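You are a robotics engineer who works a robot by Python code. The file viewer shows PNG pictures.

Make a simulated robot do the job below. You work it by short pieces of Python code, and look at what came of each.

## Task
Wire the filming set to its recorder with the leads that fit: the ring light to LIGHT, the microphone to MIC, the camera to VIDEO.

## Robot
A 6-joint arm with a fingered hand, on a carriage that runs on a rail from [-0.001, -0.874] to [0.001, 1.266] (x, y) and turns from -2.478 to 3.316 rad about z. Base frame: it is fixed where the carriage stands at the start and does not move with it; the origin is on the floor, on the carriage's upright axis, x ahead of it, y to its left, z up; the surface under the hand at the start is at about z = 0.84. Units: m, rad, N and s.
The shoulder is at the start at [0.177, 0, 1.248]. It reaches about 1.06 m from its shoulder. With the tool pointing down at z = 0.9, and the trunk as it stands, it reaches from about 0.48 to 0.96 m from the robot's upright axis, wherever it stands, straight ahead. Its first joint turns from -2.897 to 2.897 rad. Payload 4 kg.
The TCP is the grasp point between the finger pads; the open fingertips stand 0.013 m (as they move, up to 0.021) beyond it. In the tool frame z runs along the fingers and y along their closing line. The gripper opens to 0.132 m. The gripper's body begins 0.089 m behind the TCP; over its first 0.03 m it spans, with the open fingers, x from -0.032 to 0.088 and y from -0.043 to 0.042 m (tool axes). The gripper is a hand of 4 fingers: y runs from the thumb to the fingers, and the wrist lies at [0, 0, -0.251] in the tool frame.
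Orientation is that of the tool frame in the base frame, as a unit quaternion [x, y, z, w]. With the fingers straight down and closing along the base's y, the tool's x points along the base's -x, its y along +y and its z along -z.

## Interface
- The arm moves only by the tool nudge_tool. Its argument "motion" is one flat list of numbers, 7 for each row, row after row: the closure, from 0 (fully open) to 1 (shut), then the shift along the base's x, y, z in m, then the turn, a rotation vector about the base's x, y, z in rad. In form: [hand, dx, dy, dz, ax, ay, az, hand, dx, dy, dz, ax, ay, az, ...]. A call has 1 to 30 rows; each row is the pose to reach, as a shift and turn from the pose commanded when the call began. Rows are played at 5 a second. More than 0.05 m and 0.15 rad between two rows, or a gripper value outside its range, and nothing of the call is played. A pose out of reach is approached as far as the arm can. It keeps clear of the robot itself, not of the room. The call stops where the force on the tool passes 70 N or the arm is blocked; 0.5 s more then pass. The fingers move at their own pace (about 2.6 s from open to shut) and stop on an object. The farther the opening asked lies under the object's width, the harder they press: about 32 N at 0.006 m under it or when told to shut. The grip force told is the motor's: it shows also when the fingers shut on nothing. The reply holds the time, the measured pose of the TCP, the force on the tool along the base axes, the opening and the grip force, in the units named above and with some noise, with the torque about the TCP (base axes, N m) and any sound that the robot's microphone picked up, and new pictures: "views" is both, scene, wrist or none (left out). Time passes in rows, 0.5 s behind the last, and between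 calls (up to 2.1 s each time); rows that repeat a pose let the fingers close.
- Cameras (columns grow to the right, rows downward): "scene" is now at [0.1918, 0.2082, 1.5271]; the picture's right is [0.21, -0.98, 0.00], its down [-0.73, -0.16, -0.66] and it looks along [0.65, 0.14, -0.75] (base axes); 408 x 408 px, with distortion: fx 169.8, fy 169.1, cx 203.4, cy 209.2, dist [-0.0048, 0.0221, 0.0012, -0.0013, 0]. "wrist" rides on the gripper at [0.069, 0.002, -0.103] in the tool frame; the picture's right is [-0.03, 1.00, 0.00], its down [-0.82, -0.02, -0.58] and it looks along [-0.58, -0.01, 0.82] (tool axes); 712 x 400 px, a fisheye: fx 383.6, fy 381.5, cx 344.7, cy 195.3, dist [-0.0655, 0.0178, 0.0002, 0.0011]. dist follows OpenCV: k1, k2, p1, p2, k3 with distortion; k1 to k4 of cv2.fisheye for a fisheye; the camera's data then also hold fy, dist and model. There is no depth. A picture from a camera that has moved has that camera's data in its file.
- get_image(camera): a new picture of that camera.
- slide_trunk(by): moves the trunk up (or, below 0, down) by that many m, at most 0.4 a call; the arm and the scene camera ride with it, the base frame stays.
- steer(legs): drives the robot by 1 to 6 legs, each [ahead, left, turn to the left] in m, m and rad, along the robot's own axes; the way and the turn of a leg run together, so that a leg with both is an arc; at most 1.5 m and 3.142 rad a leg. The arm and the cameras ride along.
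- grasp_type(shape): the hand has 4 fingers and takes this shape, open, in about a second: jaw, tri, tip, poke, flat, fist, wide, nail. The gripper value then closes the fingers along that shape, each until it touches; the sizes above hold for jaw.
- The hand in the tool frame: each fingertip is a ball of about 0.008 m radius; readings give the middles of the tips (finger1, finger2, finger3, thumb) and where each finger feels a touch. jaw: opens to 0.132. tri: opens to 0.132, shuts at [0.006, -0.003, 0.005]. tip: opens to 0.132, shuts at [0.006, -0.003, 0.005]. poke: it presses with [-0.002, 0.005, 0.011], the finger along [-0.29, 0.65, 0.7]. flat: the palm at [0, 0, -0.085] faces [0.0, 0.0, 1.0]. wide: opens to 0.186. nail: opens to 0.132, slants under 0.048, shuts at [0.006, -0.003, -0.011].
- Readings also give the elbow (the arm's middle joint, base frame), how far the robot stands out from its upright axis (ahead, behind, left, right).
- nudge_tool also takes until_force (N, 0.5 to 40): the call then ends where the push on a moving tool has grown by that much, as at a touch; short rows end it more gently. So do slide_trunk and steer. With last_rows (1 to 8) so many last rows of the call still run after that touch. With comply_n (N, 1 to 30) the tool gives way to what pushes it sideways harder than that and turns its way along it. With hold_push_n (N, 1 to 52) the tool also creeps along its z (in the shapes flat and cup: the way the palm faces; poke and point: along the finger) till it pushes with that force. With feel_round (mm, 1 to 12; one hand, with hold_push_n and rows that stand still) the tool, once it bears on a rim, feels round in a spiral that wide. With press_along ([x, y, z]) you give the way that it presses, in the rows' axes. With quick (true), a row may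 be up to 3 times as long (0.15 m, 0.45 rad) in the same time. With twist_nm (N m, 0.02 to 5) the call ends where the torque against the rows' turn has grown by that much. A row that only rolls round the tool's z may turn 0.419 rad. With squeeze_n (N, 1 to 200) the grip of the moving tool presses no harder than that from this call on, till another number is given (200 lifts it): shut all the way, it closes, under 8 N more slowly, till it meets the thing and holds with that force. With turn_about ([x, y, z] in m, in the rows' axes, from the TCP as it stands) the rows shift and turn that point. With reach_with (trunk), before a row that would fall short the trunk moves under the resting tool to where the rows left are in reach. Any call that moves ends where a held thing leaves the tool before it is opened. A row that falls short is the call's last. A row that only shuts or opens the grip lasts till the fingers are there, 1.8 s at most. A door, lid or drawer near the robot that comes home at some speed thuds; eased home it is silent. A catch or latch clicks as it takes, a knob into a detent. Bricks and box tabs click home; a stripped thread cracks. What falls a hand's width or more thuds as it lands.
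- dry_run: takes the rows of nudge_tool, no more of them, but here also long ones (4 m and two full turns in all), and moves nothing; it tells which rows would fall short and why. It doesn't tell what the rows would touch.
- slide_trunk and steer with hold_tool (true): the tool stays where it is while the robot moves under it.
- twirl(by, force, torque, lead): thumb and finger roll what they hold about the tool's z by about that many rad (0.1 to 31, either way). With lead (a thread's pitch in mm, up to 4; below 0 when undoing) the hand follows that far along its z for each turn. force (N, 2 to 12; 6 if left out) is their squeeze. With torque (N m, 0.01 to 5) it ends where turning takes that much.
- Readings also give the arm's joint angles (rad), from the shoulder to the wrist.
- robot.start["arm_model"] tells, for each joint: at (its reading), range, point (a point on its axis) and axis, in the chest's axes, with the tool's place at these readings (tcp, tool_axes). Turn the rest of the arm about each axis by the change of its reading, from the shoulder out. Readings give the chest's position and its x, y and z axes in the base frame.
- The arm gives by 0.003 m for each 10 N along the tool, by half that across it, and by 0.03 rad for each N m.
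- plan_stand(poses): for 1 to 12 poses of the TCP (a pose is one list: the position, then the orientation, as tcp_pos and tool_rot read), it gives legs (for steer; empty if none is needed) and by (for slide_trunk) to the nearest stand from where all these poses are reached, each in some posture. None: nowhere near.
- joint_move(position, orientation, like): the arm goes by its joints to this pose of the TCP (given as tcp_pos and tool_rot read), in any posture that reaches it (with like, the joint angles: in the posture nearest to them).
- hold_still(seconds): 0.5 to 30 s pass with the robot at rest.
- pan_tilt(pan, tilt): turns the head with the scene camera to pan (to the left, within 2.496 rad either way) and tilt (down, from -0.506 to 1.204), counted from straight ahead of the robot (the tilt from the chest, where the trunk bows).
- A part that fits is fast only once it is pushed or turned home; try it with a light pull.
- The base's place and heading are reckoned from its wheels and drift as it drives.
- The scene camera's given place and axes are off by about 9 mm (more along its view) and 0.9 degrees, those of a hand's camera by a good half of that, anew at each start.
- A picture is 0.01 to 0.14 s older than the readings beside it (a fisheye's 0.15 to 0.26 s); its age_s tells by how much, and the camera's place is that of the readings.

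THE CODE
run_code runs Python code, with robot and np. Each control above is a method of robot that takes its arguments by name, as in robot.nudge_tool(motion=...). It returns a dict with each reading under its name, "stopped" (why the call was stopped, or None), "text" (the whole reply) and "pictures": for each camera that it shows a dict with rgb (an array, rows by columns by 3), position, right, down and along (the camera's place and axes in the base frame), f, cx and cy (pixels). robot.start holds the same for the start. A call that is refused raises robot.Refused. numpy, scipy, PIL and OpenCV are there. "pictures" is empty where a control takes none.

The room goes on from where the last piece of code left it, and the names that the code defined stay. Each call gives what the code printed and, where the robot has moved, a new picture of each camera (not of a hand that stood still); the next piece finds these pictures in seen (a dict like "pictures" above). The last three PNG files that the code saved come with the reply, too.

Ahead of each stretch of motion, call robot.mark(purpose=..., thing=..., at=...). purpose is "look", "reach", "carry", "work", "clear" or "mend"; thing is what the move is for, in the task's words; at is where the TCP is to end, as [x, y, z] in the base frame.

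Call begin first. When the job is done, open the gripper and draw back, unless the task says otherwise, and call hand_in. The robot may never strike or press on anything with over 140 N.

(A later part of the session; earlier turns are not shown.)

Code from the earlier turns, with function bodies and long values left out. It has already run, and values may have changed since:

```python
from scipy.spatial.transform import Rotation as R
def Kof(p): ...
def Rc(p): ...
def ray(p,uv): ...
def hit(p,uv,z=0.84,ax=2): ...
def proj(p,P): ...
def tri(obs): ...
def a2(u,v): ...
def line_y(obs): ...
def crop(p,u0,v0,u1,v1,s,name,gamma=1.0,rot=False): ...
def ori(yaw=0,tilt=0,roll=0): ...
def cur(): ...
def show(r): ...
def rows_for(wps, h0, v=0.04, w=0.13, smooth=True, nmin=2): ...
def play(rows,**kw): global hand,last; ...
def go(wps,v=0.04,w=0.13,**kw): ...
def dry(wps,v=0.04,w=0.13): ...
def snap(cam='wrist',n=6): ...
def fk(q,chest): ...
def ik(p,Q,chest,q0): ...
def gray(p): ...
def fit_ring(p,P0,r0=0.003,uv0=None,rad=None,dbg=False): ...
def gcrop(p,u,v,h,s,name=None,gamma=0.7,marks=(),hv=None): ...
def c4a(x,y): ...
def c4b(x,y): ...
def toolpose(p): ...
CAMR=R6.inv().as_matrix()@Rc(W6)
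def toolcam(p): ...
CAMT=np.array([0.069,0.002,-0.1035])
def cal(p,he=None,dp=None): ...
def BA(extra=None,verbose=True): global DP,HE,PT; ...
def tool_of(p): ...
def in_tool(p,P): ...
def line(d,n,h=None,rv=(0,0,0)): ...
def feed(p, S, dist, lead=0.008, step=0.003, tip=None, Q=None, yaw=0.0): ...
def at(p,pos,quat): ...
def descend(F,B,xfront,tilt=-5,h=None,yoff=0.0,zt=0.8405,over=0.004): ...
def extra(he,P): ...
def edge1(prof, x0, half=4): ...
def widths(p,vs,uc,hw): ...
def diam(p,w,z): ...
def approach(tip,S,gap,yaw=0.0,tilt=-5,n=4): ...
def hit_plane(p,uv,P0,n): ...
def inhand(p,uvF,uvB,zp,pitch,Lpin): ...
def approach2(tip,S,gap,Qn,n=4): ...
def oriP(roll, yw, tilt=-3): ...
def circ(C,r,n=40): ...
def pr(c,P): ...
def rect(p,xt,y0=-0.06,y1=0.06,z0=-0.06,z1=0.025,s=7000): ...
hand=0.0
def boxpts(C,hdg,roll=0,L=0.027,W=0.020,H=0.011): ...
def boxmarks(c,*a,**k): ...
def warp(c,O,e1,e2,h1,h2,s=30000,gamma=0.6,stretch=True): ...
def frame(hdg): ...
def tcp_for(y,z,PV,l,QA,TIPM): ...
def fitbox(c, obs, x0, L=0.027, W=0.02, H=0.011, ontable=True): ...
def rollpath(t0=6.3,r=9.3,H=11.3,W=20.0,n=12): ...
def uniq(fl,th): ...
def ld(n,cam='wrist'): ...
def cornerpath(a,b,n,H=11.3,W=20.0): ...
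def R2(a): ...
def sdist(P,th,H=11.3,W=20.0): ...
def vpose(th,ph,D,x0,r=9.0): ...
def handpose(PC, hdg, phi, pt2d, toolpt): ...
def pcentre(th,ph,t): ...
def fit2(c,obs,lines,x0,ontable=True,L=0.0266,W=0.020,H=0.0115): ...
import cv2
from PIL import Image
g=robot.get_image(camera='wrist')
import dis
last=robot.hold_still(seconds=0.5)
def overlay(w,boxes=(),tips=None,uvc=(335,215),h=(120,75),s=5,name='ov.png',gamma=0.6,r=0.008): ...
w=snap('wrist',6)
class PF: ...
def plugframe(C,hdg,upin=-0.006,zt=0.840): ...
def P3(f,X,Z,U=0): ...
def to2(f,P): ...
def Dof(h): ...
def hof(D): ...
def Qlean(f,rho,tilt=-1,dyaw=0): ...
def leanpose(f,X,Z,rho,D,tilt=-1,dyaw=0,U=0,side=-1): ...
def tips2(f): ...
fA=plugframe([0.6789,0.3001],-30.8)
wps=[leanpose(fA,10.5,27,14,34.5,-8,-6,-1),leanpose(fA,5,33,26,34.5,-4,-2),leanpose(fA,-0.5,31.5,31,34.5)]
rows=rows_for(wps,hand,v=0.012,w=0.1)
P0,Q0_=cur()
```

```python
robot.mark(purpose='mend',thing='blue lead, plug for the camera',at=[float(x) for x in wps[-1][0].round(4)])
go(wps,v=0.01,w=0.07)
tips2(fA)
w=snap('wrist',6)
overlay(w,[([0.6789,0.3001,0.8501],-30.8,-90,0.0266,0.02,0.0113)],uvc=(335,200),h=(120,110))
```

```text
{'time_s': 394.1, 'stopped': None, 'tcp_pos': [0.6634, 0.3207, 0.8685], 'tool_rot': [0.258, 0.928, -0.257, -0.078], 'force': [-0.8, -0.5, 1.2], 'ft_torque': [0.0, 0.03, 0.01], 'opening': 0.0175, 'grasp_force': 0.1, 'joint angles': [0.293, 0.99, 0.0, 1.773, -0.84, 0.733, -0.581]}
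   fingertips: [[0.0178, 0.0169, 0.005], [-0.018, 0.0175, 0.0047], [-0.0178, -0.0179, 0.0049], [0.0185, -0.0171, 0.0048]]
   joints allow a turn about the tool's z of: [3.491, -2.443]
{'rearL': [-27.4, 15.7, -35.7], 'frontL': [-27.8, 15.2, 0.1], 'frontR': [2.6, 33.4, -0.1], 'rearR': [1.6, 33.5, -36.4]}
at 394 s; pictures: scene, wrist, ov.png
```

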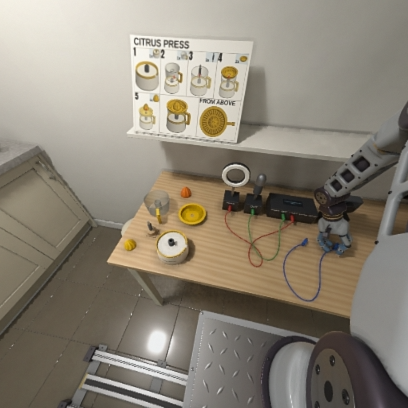

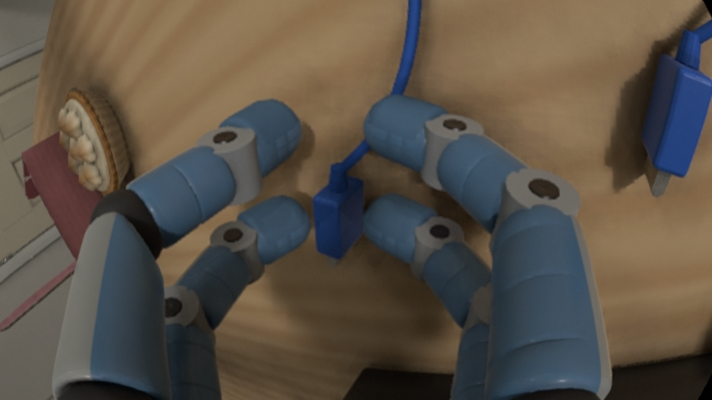

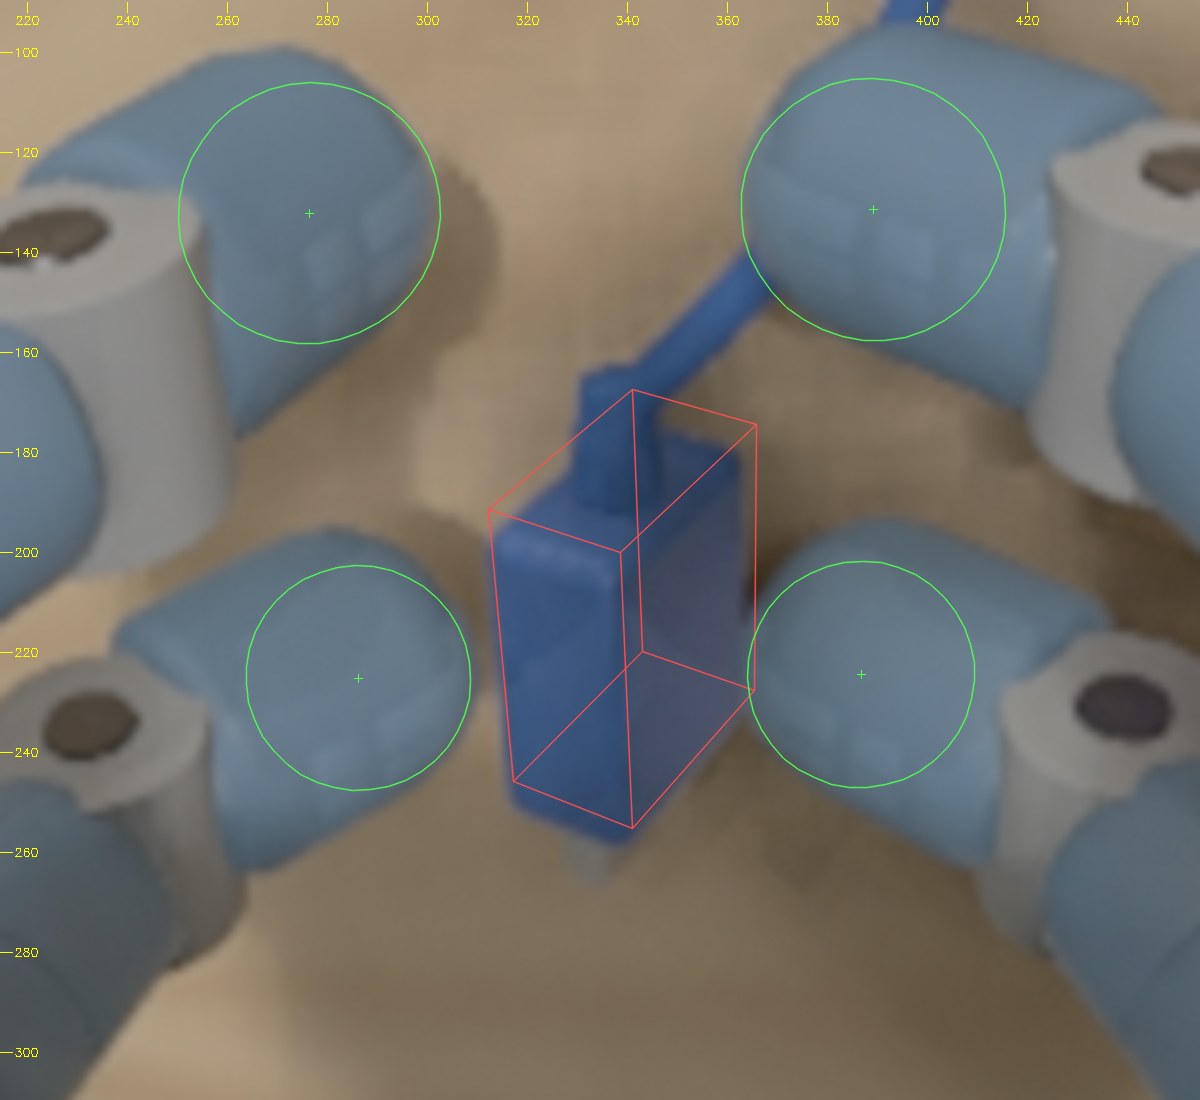

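```python
c=cal(w)
obs={(-1,-1,-1):(311,195),(-1,-1,1):(337.5,205.5),(1,-1,-1):(316.5,250.5),(1,-1,1):(340,260),(-1,1,1):(363.5,179)}
r=fitbox(c,list(obs.items()),[0.679,0.300,-31,-90],L=0.0266,H=0.0113); print(r)
r2=fitbox(c,list(obs.items()),[0.679,0.300,-31,-90,0.85],L=0.0266,H=0.0113,ontable=False) if False else None
print(to2(fA,r[1]))
for uv in [(343,166),(365,143),(394,92),(410,45),(414,5)]:
    print(uv,[list(map(float,to2(fA,hit(c,uv,z)).round(1))) for z in (0.842,0.846,0.850)])
print({k:np.round(w[k],4) for k in ['position','along']}, w.get('age_s'))
P,Q=cur(); print(P+Q.apply(CAMT))
```

```text
[  0.6807   0.2981 -30.5081 -90.609 ] 1.6
(array([  0.6807,   0.2981, -30.5081, -90.609 ]), array([0.6807, 0.2981, 0.8501]))
[-4.865  10.0595  8.5124]
(343, 166) [[-2.1, 2.0, -9.5], [-4.7, 6.0, -12.2], [-7.2, 10.0, -14.9]]
(365, 143) [[-11.9, 2.0, -21.9], [-14.1, 6.0, -24.1], [-16.3, 10.0, -26.4]]
(394, 92) [[-22.9, 2.0, -43.6], [-24.6, 6.0, -45.1], [-26.4, 10.0, -46.5]]
(410, 45) [[-28.0, 2.0, -60.5], [-29.6, 6.0, -61.3], [-31.2, 10.0, -62.2]]
(414, 5) [[-29.1, 2.0, -73.8], [-30.7, 6.0, -74.1], [-32.2, 10.0, -74.5]]
{'position': array([0.6338, 0.4041, 0.9576]), 'along': array([ 0.2615, -0.6673, -0.6974])} 0.19
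[0.634  0.4032 0.9569]
at 394 s; pictures: none, as the robot has not moved
```

```python
def posefrom(n=8):
    Ps=[];Qs=[]
    for i in range(n):
        p=robot.get_image(camera='wrist')['pictures']['wrist']
        Q=R.from_matrix(Rc(p)@CAMR.T); Ps.append(np.array(p['position'])-Q.apply(CAMT)); Qs.append(Q.as_quat()*np.sign(Q.as_quat()[1]))
    return np.mean(Ps,0),R.from_quat(np.mean(Qs,0)),np.std(Ps,0)
P,Q,sd=posefrom(); print(P.round(4),sd, Q.as_quat().round(4)); print(cur()[0],cur()[1].as_quat().round(4)); print(wps[-1][0].round(4),wps[-1][1].as_quat().round(4))
for t in last['fingertips']: print(to2(fA,P+Q.apply(t)).round(1))
```

```text
[0.6634 0.3215 0.8694] [0. 0. 0.] [ 0.2595  0.9278 -0.2569 -0.0762]
[0.6634 0.3207 0.8685] [ 0.258   0.9281 -0.257  -0.078 ]
[0.6647 0.3223 0.8668] [ 0.2581  0.9284 -0.2554 -0.0791]
[-28.1  16.6 -36. ]
[-28.4  16.2  -0.2]
[ 2.  34.3 -0.6]
[  0.9  34.3 -36.9]
at 394 s; pictures: none, as the robot has not moved
```

```python
def d3(f,dX,dZ,dU=0): return (-f.l*dX+f.u*dU+np.array([0,0,dZ]))/1000
rows=[[hand,*d3(fA,-1.4,-1.2,0.9),0,0,0],[hand,*d3(fA,-2.4,-2.8,1.5),0,0,0]]
for k in range(1,10): rows.append([hand,*d3(fA,-2.4,-2.8-0.7*k,1.5),0,0,0])
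play(rows,until_force=1.6,squeeze_n=4)
print(last['text'])
tips2(fA)
w=snap('wrist',6)
overlay(w,[([0.6803,0.2987,0.8505],-30.6,-90,0.0266,0.02,0.0113)],uvc=(335,200),h=(120,110))
```

```text
{'time_s': 396.0, 'stopped': "stopped in row 7: the force on the tool changed by as much as was asked; the commanded pose now lies on the row's line, as far along as the tool got", 'tcp_pos': [0.6664, 0.3233, 0.8646], 'tool_rot': [0.258, 0.928, -0.257, -0.078], 'force': [0.4, -0.1, 1.3], 'ft_torque': [0.04, 0.03, -0.01], 'opening': 0.0174, 'grasp_force': 0.0, 'joint angles': [0.29, 1.002, 0.0, 1.761, -0.836, 0.733, -0.581]}
   fingertips: [[0.0183, 0.016, 0.0051], [-0.018, 0.0175, 0.0047], [-0.0178, -0.0179, 0.0049], [0.0185, -0.0171, 0.0048]]
   joints allow a turn about the tool's z of: [3.491, -2.443]
   stopped in row 7: the force on the tool changed by as much as was asked; the commanded pose now lies on the row's line, as far along as the tool got
time_s: 396.0
tcp_pos: [0.6664, 0.3233, 0.8646]
tool_rot: [0.258, 0.928, -0.257, -0.078]
force: [0.4, -0.1, 1.3]
ft_torque: [0.04, 0.03, -0.01]
opening: 0.0174
grasp_force: 0.0
shape: jaw
fingertips: [[0.0183, 0.016, 0.0051], [-0.018, 0.0175, 0.0047], [-0.0178, -0.0179, 0.0049], [0.0185, -0.0171, 0.0048]]
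joint angles: [0.29, 1.002, 0.0, 1.761, -0.836, 0.733, -0.581]
elbow: [0.5661, 0.4841, 1.4155]
joints allow a turn about the tool's z of: [3.491, -2.443]
trunk travel left (down, up): [-0.533, 0.095]
robot x, y, heading: [-0.0008, 0.5855, 0.003]
stands out: [0.797, 0.3, 0.91, 1.692]
chest position: [0.2033, 0.5869, 1.2184]
chest axes: [[1.0, 0.006, 0.0], [-0.006, 1.0, 0.0], [0.0, 0.0, 1.0]]
head pan, tilt: [0.211, 0.848]
stopped in row 7: the force on the tool changed by as much as was asked; the commanded pose now lies on the row's line, as far along as the tool got
{'rearL': [-30.4, 12.2, -35.0], 'frontL': [-31.6, 11.3, 1.3], 'frontR': [-1.2, 29.5, 1.1], 'rearR': [-2.2, 29.6, -35.2]}
at 396 s; pictures: scene, wrist, ov.png
```

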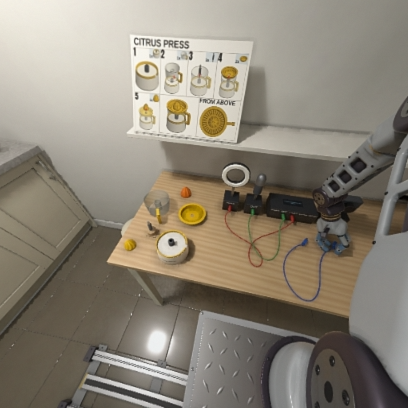

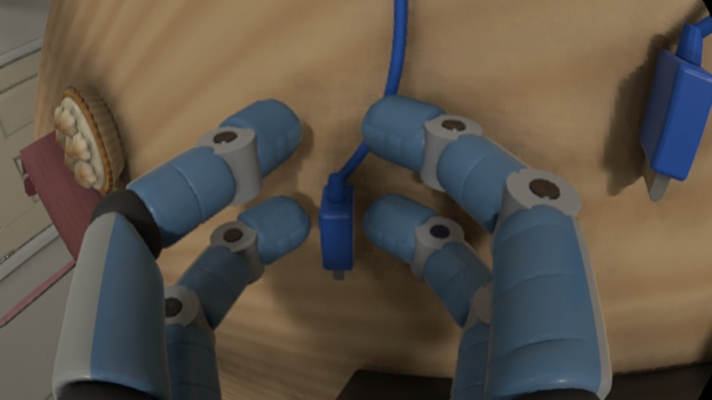

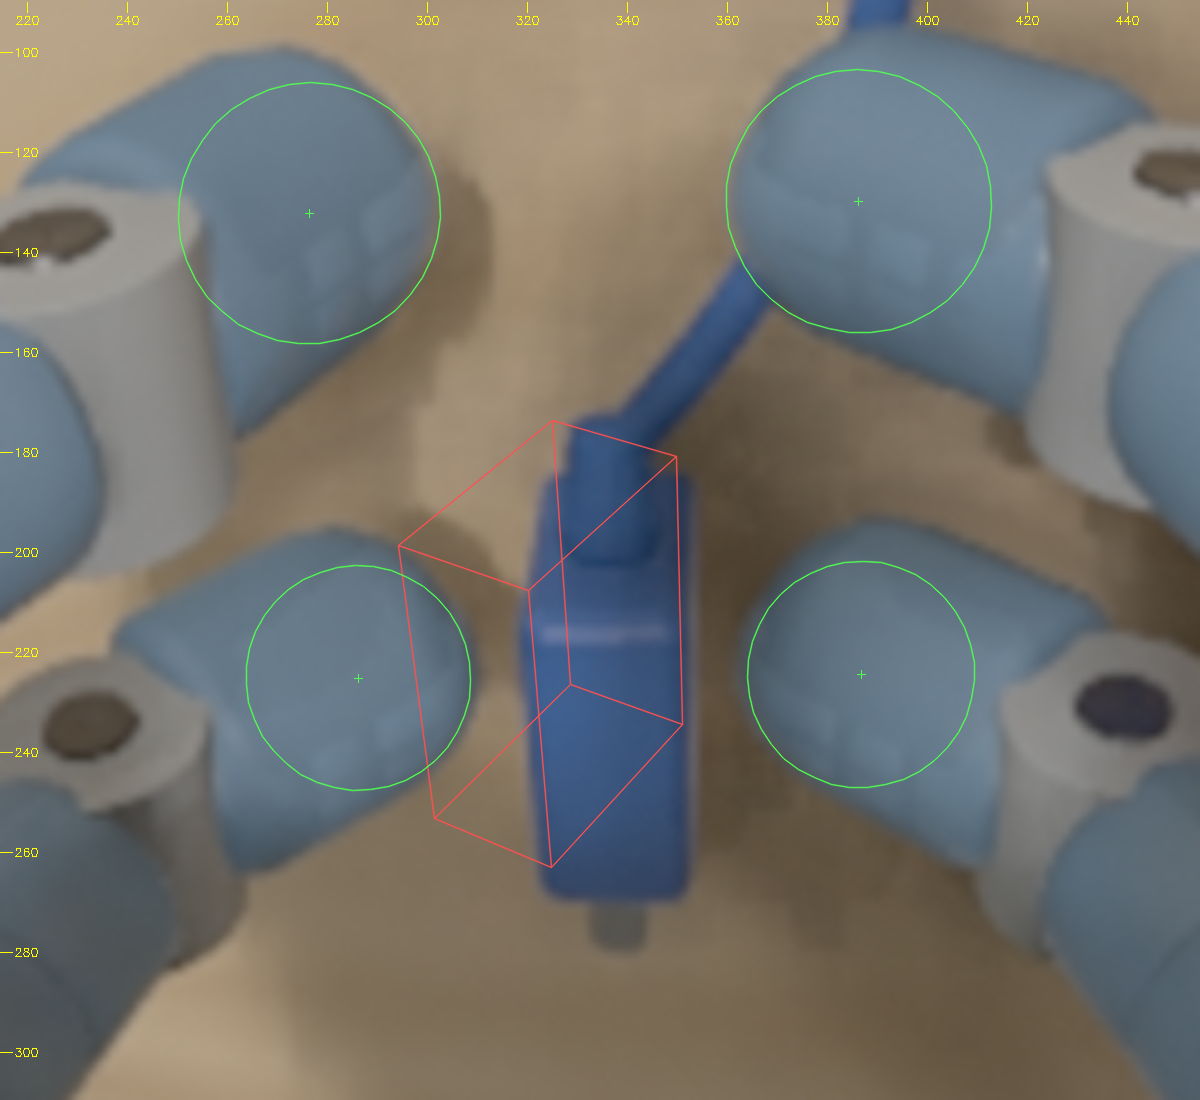

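```python
def plugframe(C,hdg,s=-1,upin=-0.006,zt=0.8415):
    f=PF(); f.hdg=hdg; f.s=s; f.u,f.l=frame(hdg); f.e=-s*f.l   # e: the way it topples
    f.O=np.array([C[0],C[1],zt])+f.u*upin+f.e*0.00565; return f
def P3(f,X,Z,U=0): return f.O+f.e*X/1000+np.array([0,0,Z/1000])+f.u*U/1000
def to2(f,P): d=np.array(P)-f.O; return np.array([d@f.e,d[2],d@f.u])*1000
def d3(f,dX,dZ,dU=0): return (f.e*dX+f.u*dU+np.array([0,0,dZ]))/1000
def Qlean(f,rho,tilt=-1,dyaw=0): return R.from_euler('z',f.hdg+dyaw,degrees=True)*R.from_euler('x',-f.s*rho,degrees=True)*ori(0,tilt,0)
def leanpose(f,X,Z,rho,D,tilt=-1,dyaw=0,U=0,top=True):
    Q=Qlean(f,rho,tilt,dyaw); sd=-f.s if top else f.s
    t=np.array([-0.0179,sd*D/2000,0.0048])
    return (P3(f,X,Z,U)-Q.apply(t),Q,float(hof(D)))
def Dof(h): return np.interp(h,[0.0,0.828,0.857,0.89,0.92,0.94,0.96,1.0],[148,38.5,35.2,30.7,27,23.5,20.5,16])
def hof(D): return np.interp(D,[16,20.5,23.5,27,30.7,35.2,38.5,148],[1,0.96,0.94,0.92,0.89,0.857,0.828,0])
def trace(f,wps,v,w_):
    rows=rows_for(wps,hand,v=v,w=w_); P0,Q0_=cur()
    for r_ in rows:
        Q=R.from_rotvec(r_[4:7])*Q0_; P=P0+np.array(r_[1:4]); D=Dof(r_[0])/2000
        print(round(r_[0],3),[list(map(float,to2(f,P+Q.apply(t)).round(1))) for t in [(-0.0179,D,0.0048),(-0.0179,-D,0.0048),(0.018,D,0.005),(0.018,-D,0.005)]])
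fA=plugframe([0.6803,0.2987],-30.6,-1,-0.0063)
tips2(fA)
D=35.2
wps=[leanpose(fA,-12.5,33.5,-30,D,top=False),leanpose(fA,-20,32,-16,D,top=False),leanpose(fA,12,26,0,D),leanpose(fA,8.5,31.5,15,D),leanpose(fA,1.5,32.5,29,D)]
dry(wps,v=0.012,w=0.1); trace(fA,wps,0.012,0.1)
```

```text
{'rearL': [19.7, 10.7, -36.5], 'frontL': [20.8, 9.8, -0.2], 'frontR': [-9.6, 28.0, -0.5], 'rearR': [-8.5, 28.1, -36.8]}
13 every row is in reach
fingertips at the last pose, as now bent (base frame): [[0.647, 0.325, 0.871], [0.679, 0.307, 0.871], [0.663, 0.282, 0.855], [0.632, 0.3, 0.855]]
0.857 [[19.1, 13.4, -0.1], [-11.2, 31.2, -0.2], [19.4, 13.7, -36.0], [-11.0, 31.6, -36.1]]
0.857 [[17.2, 17.2, -0.0], [-14.1, 33.2, -0.0], [17.4, 17.5, -35.9], [-13.9, 33.6, -35.9]]
0.857 [[15.6, 19.7, -0.0], [-17.1, 32.6, -0.0], [15.7, 20.1, -35.9], [-17.0, 33.0, -35.9]]
0.857 [[13.8, 22.3, -0.0], [-20.0, 32.0, -0.0], [14.0, 22.7, -35.9], [-19.9, 32.4, -35.9]]
0.857 [[13.3, 23.5, -0.0], [-21.3, 29.9, -0.0], [13.4, 23.9, -35.9], [-21.2, 30.3, -35.9]]
0.857 [[12.7, 24.8, 0.0], [-22.4, 27.8, 0.0], [12.7, 25.2, -35.9], [-22.3, 28.2, -35.9]]
0.857 [[11.9, 26.2, 0.0], [-23.3, 25.8, 0.0], [11.9, 26.7, -35.9], [-23.3, 26.3, -35.9]]
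0.857 [[10.7, 28.3, -0.0], [-24.3, 24.4, 0.0], [10.7, 28.7, -35.9], [-24.3, 24.9, -35.9]]
0.857 [[9.4, 30.3, 0.0], [-25.1, 23.1, -0.0], [9.3, 30.7, -35.9], [-25.2, 23.5, -35.9]]
0.857 [[7.4, 31.7, -0.0], [-26.2, 21.2, -0.0], [7.3, 32.1, -35.9], [-26.3, 21.6, -35.9]]
0.857 [[4.7, 32.1, 0.0], [-27.7, 18.4, -0.0], [4.5, 32.5, -35.9], [-27.9, 18.8, -35.9]]
0.857 [[2.5, 32.4, -0.0], [-28.8, 16.4, 0.0], [2.3, 32.7, -35.9], [-29.0, 16.7, -35.9]]
0.857 [[1.5, 32.5, 0.0], [-29.3, 15.4, 0.0], [1.3, 32.9, -35.9], [-29.5, 15.8, -35.9]]
at 396 s; pictures: scene, wrist
```

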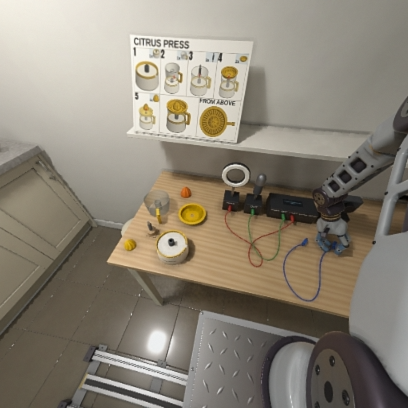

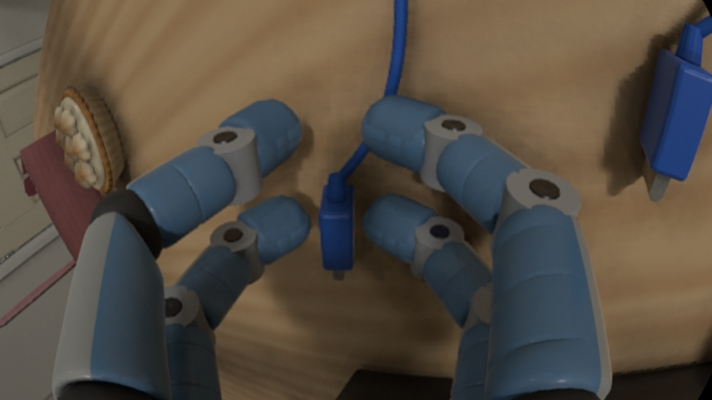

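```python
robot.mark(purpose='mend',thing='blue lead, plug for the camera',at=[float(x) for x in wps[-1][0].round(4)])
rows=rows_for(wps,hand,v=0.01,w=0.075)
play(rows)
tips2(fA)
w=snap('wrist',6)
overlay(w,[([0.6803,0.2987,0.8515],-30.6,-90,0.0266,0.02,0.0113)],uvc=(335,200),h=(120,110))
```

```text
{'time_s': 399.9, 'stopped': None, 'tcp_pos': [0.6541, 0.3008, 0.8671], 'tool_rot': [0.253, 0.935, 0.244, 0.058], 'force': [0.4, 0.5, 0.7], 'ft_torque': [0.01, -0.01, 0.02], 'opening': 0.0173, 'grasp_force': 0.1, 'joint angles': [0.794, 0.984, 0.0, 1.766, 0.787, 0.714, -2.517]}
   fingertips: [[0.0181, 0.0186, 0.0064], [-0.018, 0.0175, 0.0047], [-0.0178, -0.0179, 0.0049], [0.0185, -0.0171, 0.0048]]
   joints allow a turn about the tool's z of: [5.411, -0.349]
{'rearL': [2.0, 29.3, -35.5], 'frontL': [0.6, 29.7, 0.6], 'frontR': [-30.3, 12.4, 0.4], 'rearR': [-30.0, 13.4, -35.9]}
at 400 s; pictures: scene, wrist, ov.png
```

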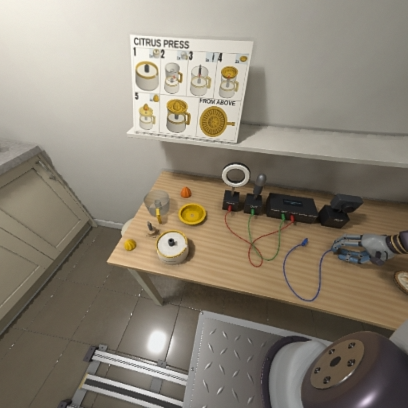

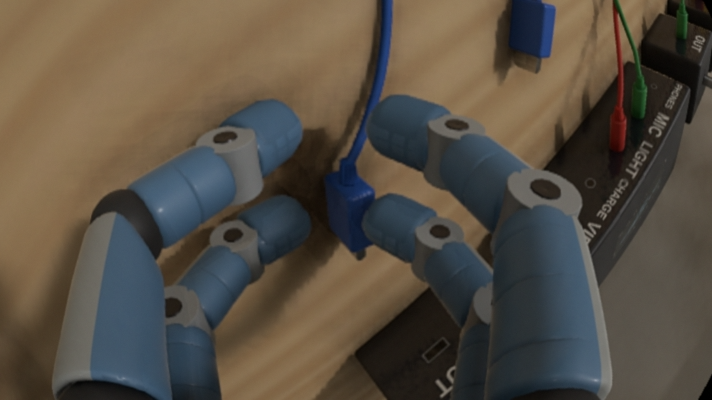

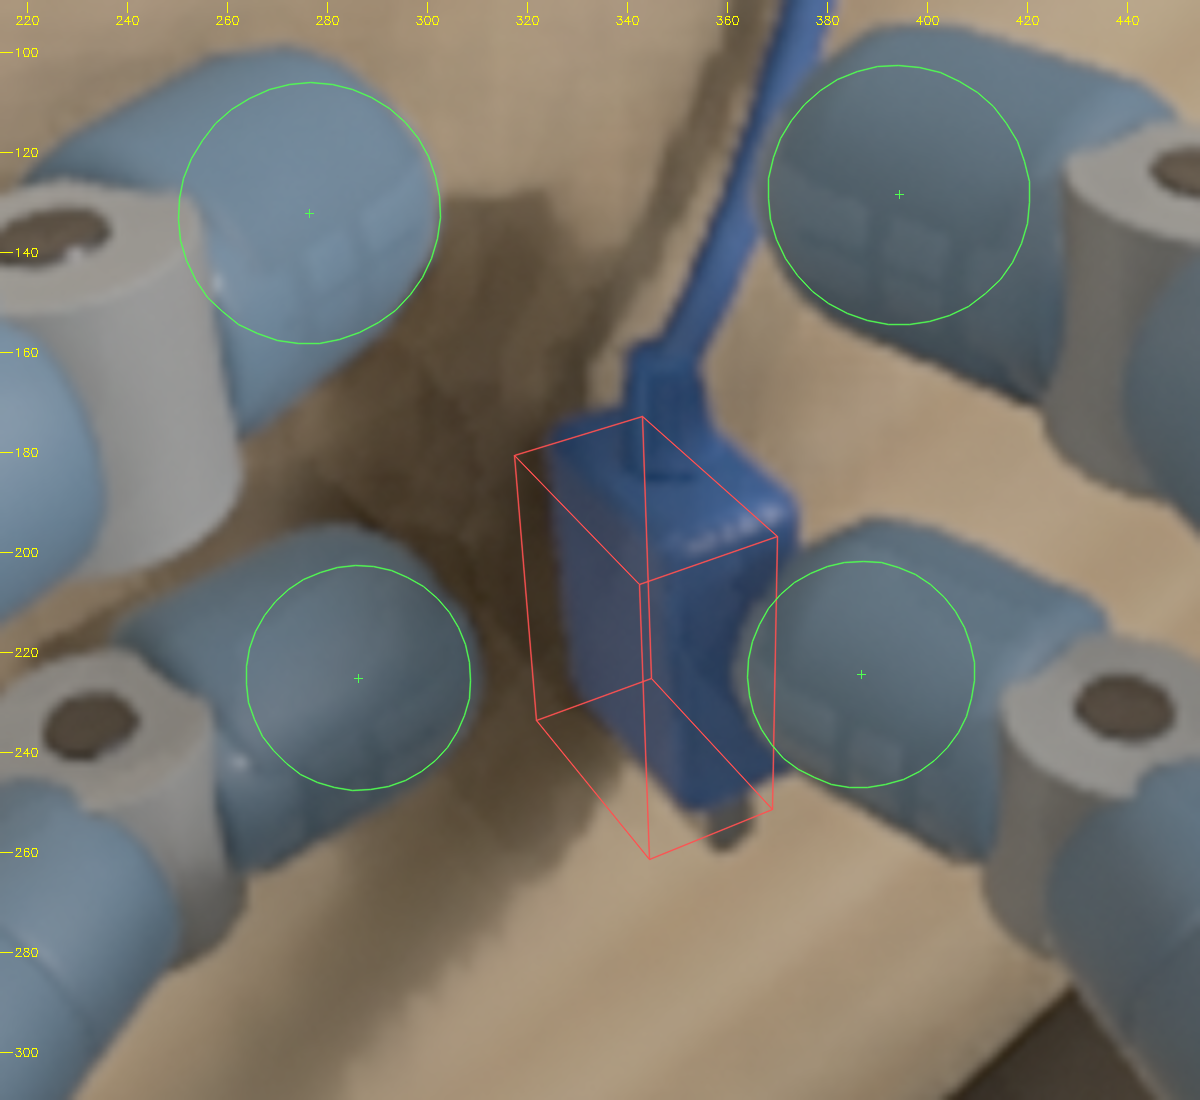

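```python
c=cal(w)
obs={(-1,-1,-1):(347.5,200),(-1,-1,1):(375,190),(1,-1,-1):(353,252.5),(-1,1,-1):(323,175),(1,1,-1):(328.5,226.5)}
r=fitbox(c,list(obs.items()),[0.679,0.300,-31,-90],L=0.0266,H=0.0113); print(r)
print(to2(fA,r[1]))
from scipy.optimize import least_squares
def fitplug(c,obs,x0,zt=0.8415,L=0.0266,W=0.02,H=0.0113,free_z=False,pitch=False):
    def pts(x):
        Rm=R.from_euler('z',x[2],degrees=True)*R.from_euler('y',x[5] if pitch else 0,degrees=True)*R.from_euler('x',x[3],degrees=True)
        cs={(a,b,d):Rm.apply([a*L/2,b*W/2,d*H/2]) for a in(-1,1) for b in(-1,1) for d in(-1,1)}
        z=x[4] if free_z else zt-min(v[2] for v in cs.values())
        return np.array([x[0],x[1],z]),cs
    def res(x):
        C,cs=pts(x); return np.concatenate([proj(c,C+cs[k])-np.array(v) for k,v in obs.items()]+[[1e-3*(x[4]-x0[4]),1e-3*(x[5]-x0[5])]])
    x0=list(x0)+[0.85,0][len(x0)-4:]
    s=least_squares(res,x0,x_scale=[1e-3,1e-3,2,2,1e-3,2]); C,_=pts(s.x)
    print('C',C.round(4),'hdg %.1f roll %.1f pitch %.1f maxres %.1f'%(s.x[2],s.x[3],s.x[5],abs(s.fun).max()))
    return C,s.x[2],s.x[3]
C,hd,ro=fitplug(c,obs,[0.679,0.300,-31,-90]); print(to2(fA,C))
C2,_,_=fitplug(c,obs,[0.679,0.300,-31,-90],free_z=True); print(to2(fA,C2))
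overlay(w,[(C,hd,ro,0.0266,0.02,0.0113)],uvc=(345,210),h=(70,65),s=8)
```

```text
[  0.6812   0.3025 -27.5036 -90.    ] 1.1
(array([  0.6812,   0.3025, -27.5036, -90.    ]), array([0.6812, 0.3025, 0.85  ]))
[-1.8952  8.5     5.1293]
C [0.6797 0.3025 0.8515] hdg -27.2 roll -89.7 pitch 0.0 maxres 1.7
[-2.6694 10.0329  3.8969]
C [0.6826 0.3026 0.8486] hdg -27.8 roll -90.3 pitch 0.0 maxres 0.7
[-1.1655  7.0514  6.2933]
at 400 s; pictures: ov.png
```

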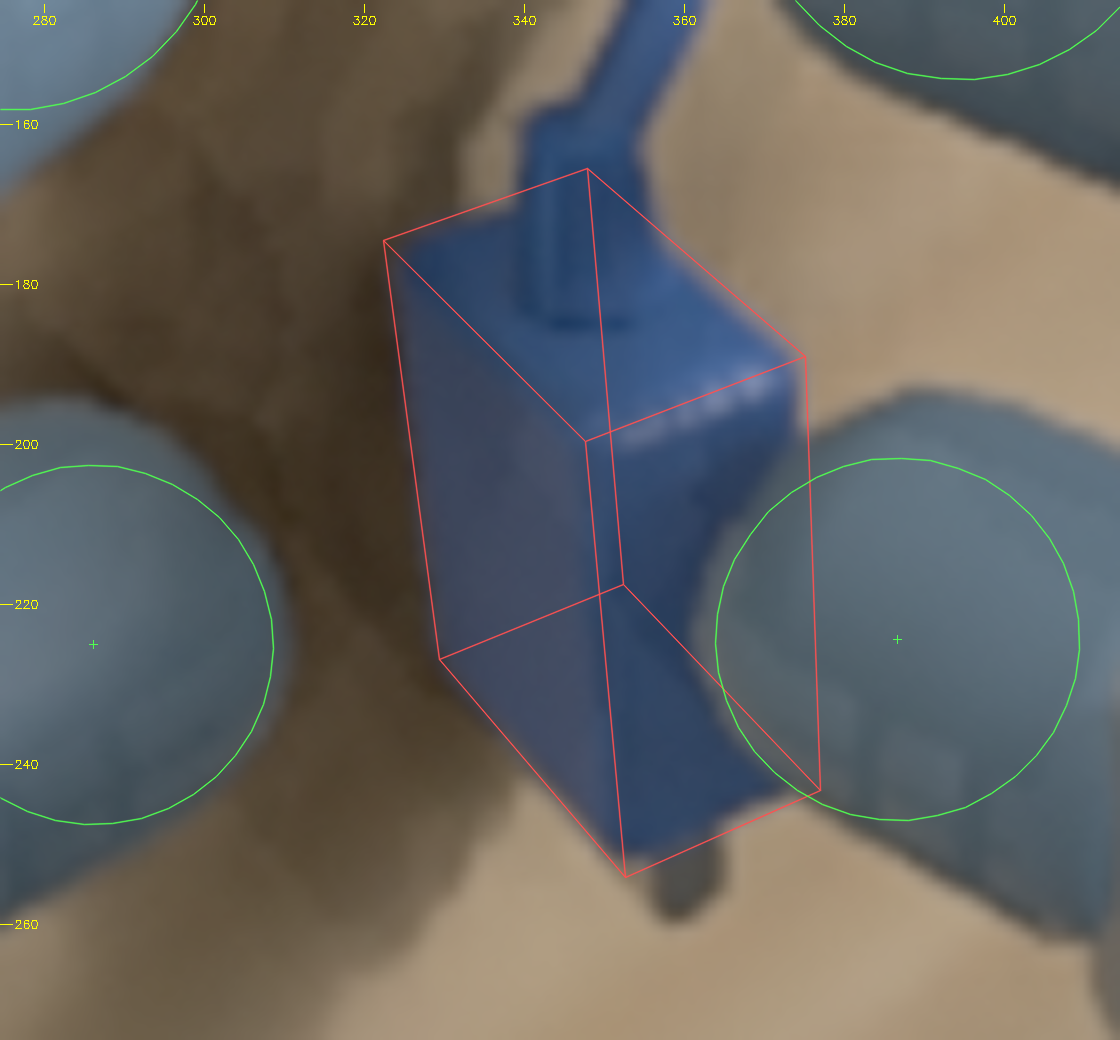

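```python
fA=plugframe([0.6803,0.3025],-27.4,-1,-0.0062)
o=tips2(fA)
P0,Q0_=cur()
def rowto(f,X,Z,rho,D,U=0,h=None,P0=None,Q0_=None,**k):
    P,Q,hh=leanpose(f,X,Z,rho,D,U=U,**k)
    return [hand if h is None else h,*(P-P0),*(Q*Q0_.inv()).as_rotvec()]
D=35.4
full=np.array(rowto(fA,-0.5,29.5,29,D,P0=P0,Q0_=Q0_)); print(full.round(4))
r1=full.copy(); r1[1:]*=0.5
rows=[r1,full]+[rowto(fA,-0.5,29.5-0.6*k,29,D,P0=P0,Q0_=Q0_) for k in range(1,11)]
play(rows,until_force=1.8,squeeze_n=4)
tips2(fA)
w=snap('wrist',6)
overlay(w,[([0.6803,0.3025,0.8515],-27.4,-90,0.0266,0.02,0.0113)],uvc=(335,200),h=(120,110))
```

```text
{'rearL': [1.0, 29.3, -33.4], 'frontL': [-2.5, 29.7, 2.6], 'frontR': [-33.3, 12.4, 0.7], 'rearR': [-31.0, 13.4, -35.5]}
[ 0.857  -0.001   0.0014 -0.0002 -0.0001  0.0004  0.0549]
{'time_s': 402.5, 'stopped': "stopped in row 10: the force on the tool changed by as much as was asked; the commanded pose now lies on the row's line, as far along as the tool got", 'tcp_pos': [0.6515, 0.3035, 0.8647], 'tool_rot': [0.227, 0.941, 0.245, 0.052], 'force': [0.5, 0.0, 0.4], 'ft_torque': [-0.01, 0.01, 0.0], 'opening': 0.0177, 'grasp_force': 0.0, 'joint angles': [0.789, 0.995, 0.0, 1.749, 0.754, 0.731, -2.532]}
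   fingertips: [[0.0181, 0.0186, 0.0064], [-0.018, 0.0175, 0.0047], [-0.0178, -0.0179, 0.0049], [0.0185, -0.0171, 0.0048]]
   touch: [-, [-0.0197, 0.0142, 0.0116], -, -]
   joints allow a turn about the tool's z of: [5.411, -0.349]
   stopped in row 10: the force on the tool changed by as much as was asked; the commanded pose now lies on the row's line, as far along as the tool got
{'rearL': [1.2, 26.9, -38.0], 'frontL': [-0.3, 27.3, -1.9], 'frontR': [-31.1, 10.0, -2.1], 'rearR': [-30.8, 11.0, -38.4]}
at 402 s; pictures: scene, wrist, ov.png
```

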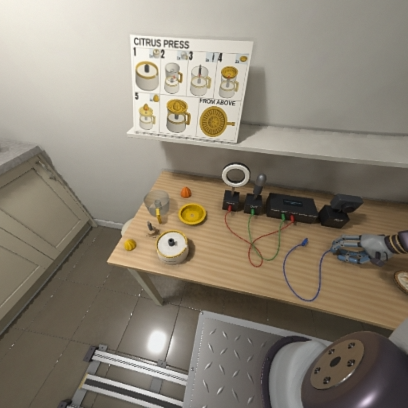

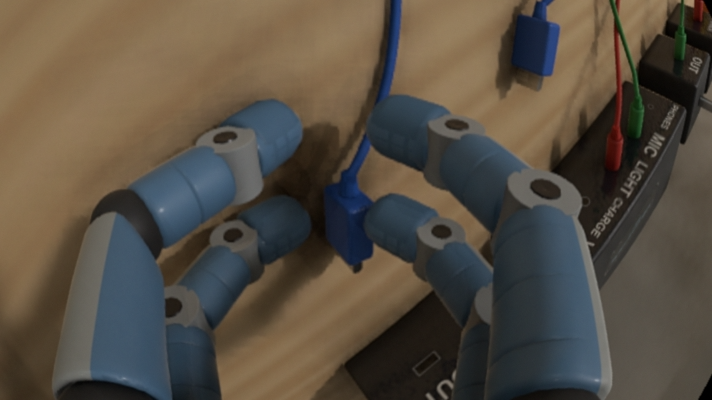

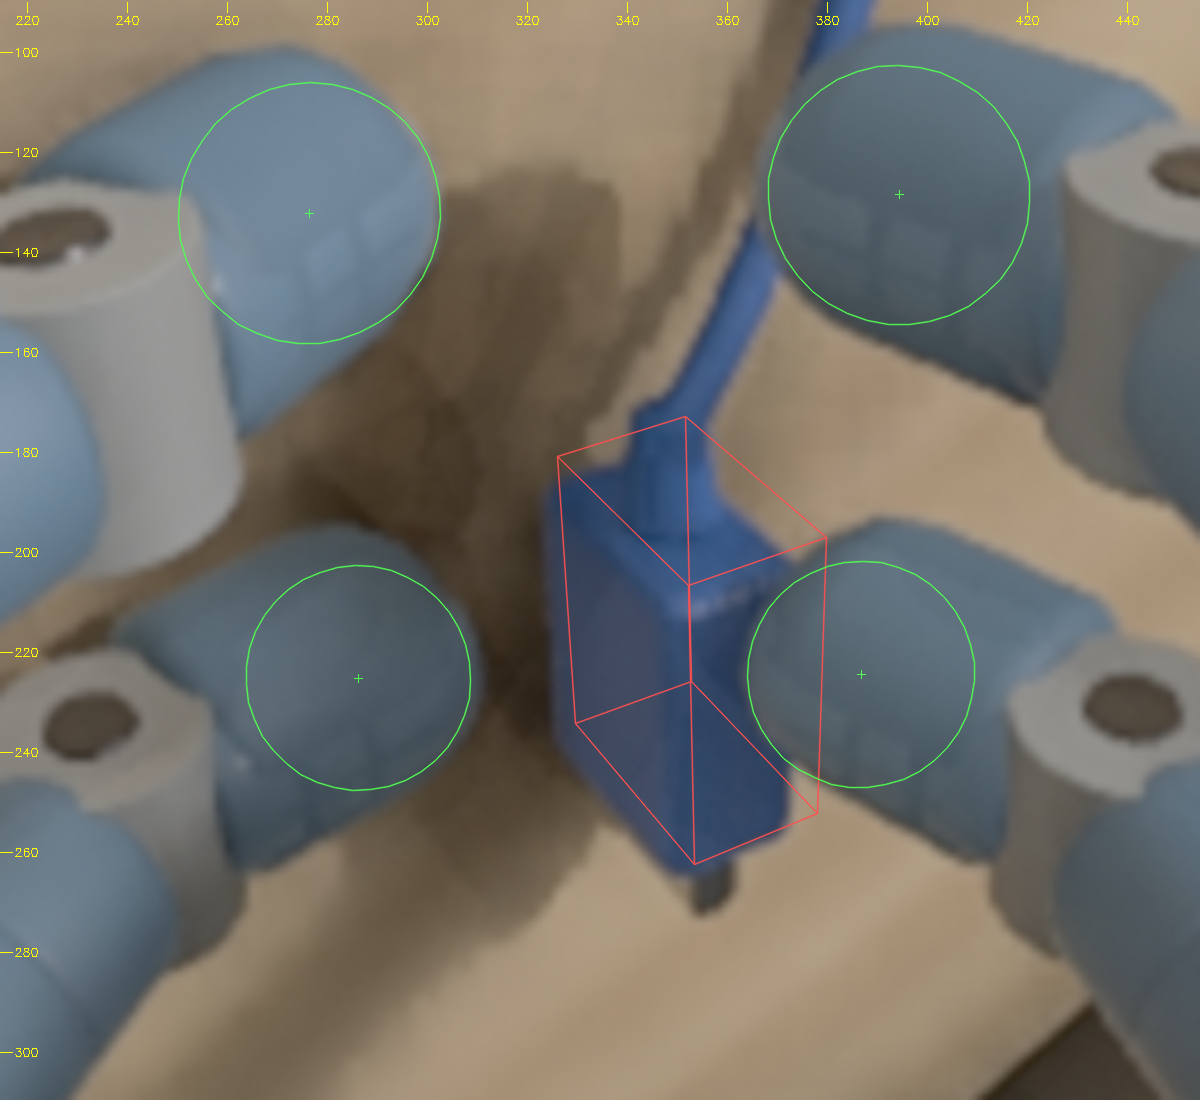

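```python
c=cal(w)
obs={(-1,-1,-1):(347.5,210.5),(1,-1,-1):(350,266),(-1,1,-1):(322.5,186.5),(1,1,-1):(326,237.5),(1,-1,1):(373.5,257.5)}
for zt in (0.8415,0.840):
    C,hd,ro=fitplug(c,obs,[0.679,0.300,-31,-90],zt=zt); print(to2(fA,C))
C2,_,_=fitplug(c,obs,[0.679,0.300,-31,-90],free_z=True); print(to2(fA,C2))
overlay(w,[(C,hd,ro,0.0266,0.02,0.0113)],uvc=(345,220),h=(70,65),s=8)
```

```text
C [0.6808 0.3003 0.8515] hdg -27.6 roll -89.6 pitch 0.0 maxres 1.4
[-7.3854 10.0373  7.6481]
C [0.6824 0.3004 0.85  ] hdg -27.8 roll -89.7 pitch 0.0 maxres 1.3
[-6.6084  8.529   9.0089]
C [0.6819 0.3003 0.8505] hdg -27.7 roll -89.7 pitch 0.0 maxres 1.2
[-6.8456  8.9892  8.5936]
at 402 s; pictures: ov.png
```

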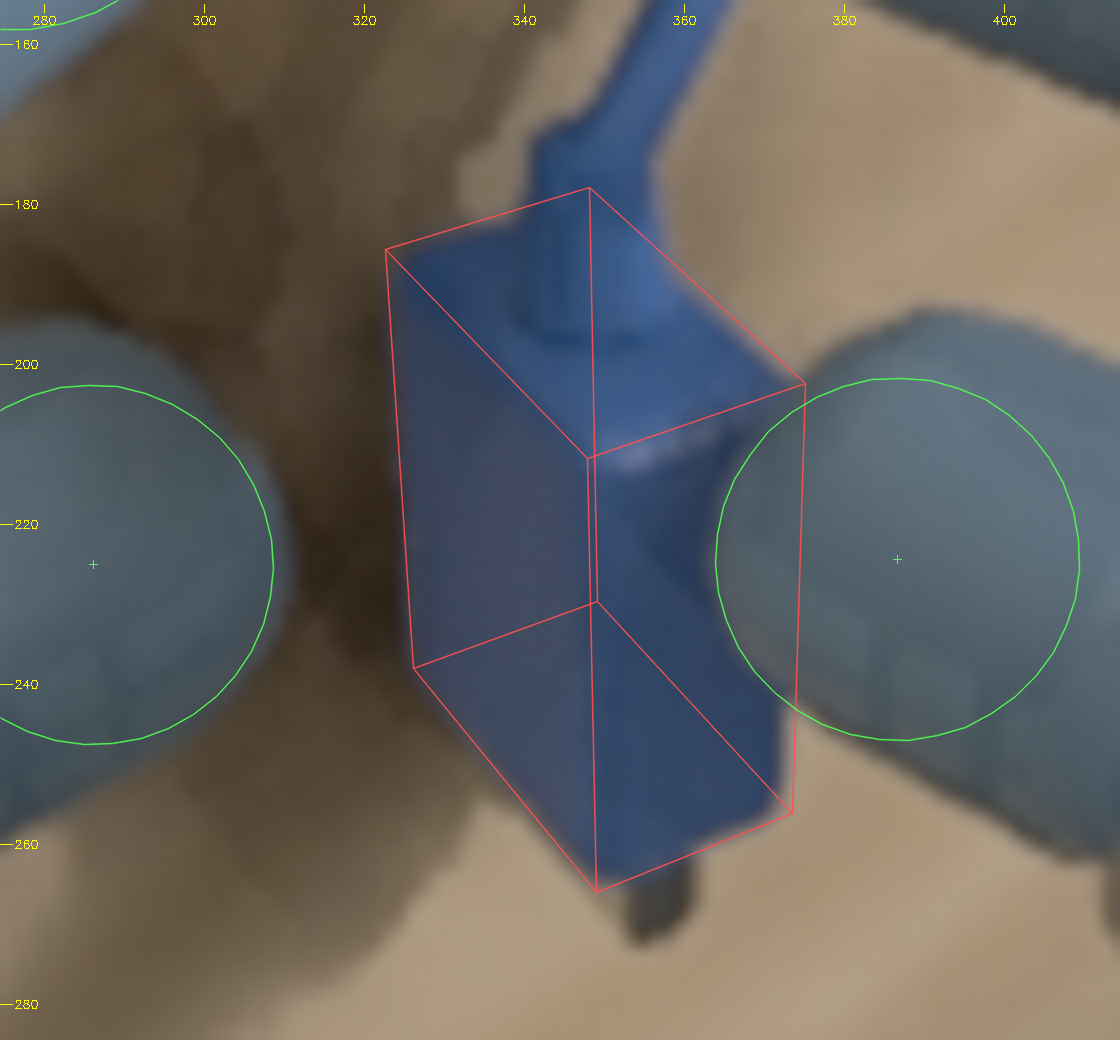

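```python
rows=[[hand,*d3(fA,-0.3,1.8,0.5),0,0,0],[hand,*d3(fA,-1.2,2.0,2.5),0,0,0],[hand,*d3(fA,-1.5,1.4,3.6),0,0,0]]
for k in range(1,9): rows.append([hand,*d3(fA,-1.5,1.4-0.6*k,3.6),0,0,0])
play(rows,until_force=2.5)
last=robot.hold_still(seconds=0.5); show(last); print(last['mean force'] if 'mean force' in last else last['text'])
tips2(fA)
w=snap('wrist',6)
overlay(w,[(C,hd,ro,0.0266,0.02,0.0113)],uvc=(335,210),h=(85,75),s=7)
```

```text
{'time_s': 404.7, 'stopped': "stopped in row 9: the force on the tool changed by as much as was asked; the commanded pose now lies on the row's line, as far along as the tool got", 'tcp_pos': [0.6549, 0.2995, 0.8647], 'tool_rot': [0.227, 0.941, 0.245, 0.052], 'force': [0.3, 1.0, 1.9], 'ft_torque': [0.02, -0.05, -0.01], 'opening': 0.0178, 'grasp_force': 0.0, 'joint angles': [0.791, 1.0, 0.0, 1.733, 0.747, 0.74, -2.524]}
   fingertips: [[0.0181, 0.0186, 0.0064], [-0.018, 0.0177, 0.0048], [-0.0178, -0.0179, 0.0049], [0.0185, -0.0171, 0.0048]]
   touch: [-, [-0.0192, 0.0145, 0.0111], -, -]
   joints allow a turn about the tool's z of: [5.411, -0.349]
   stopped in row 9: the force on the tool changed by as much as was asked; the commanded pose now lies on the row's line, as far along as the tool got
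{'time_s': 405.4, 'stopped': None, 'tcp_pos': [0.6549, 0.2994, 0.865], 'tool_rot': [0.227, 0.941, 0.245, 0.052], 'force': [0.3, 0.2, 2.8], 'ft_torque': [0.01, -0.06, 0.0], 'opening': 0.0173, 'grasp_force': 0.1, 'joint angles': [0.791, 1.0, 0.0, 1.733, 0.747, 0.74, -2.524]}
   mean force: [-0.18, 0.31, 2.05]
   fingertips: [[0.0181, 0.0186, 0.0064], [-0.0175, 0.0181, 0.0059], [-0.0178, -0.0179, 0.0049], [0.0185, -0.0171, 0.0048]]
   touch: [-, [-0.0187, 0.0143, 0.0128], -, -]
[-0.18, 0.31, 2.05]
{'rearL': [-0.9, 27.2, -33.1], 'frontL': [-1.3, 26.9, 2.5], 'frontR': [-33.2, 10.3, 2.8], 'rearR': [-32.9, 11.3, -33.5]}
at 405 s; pictures: scene, wrist, ov.png
```

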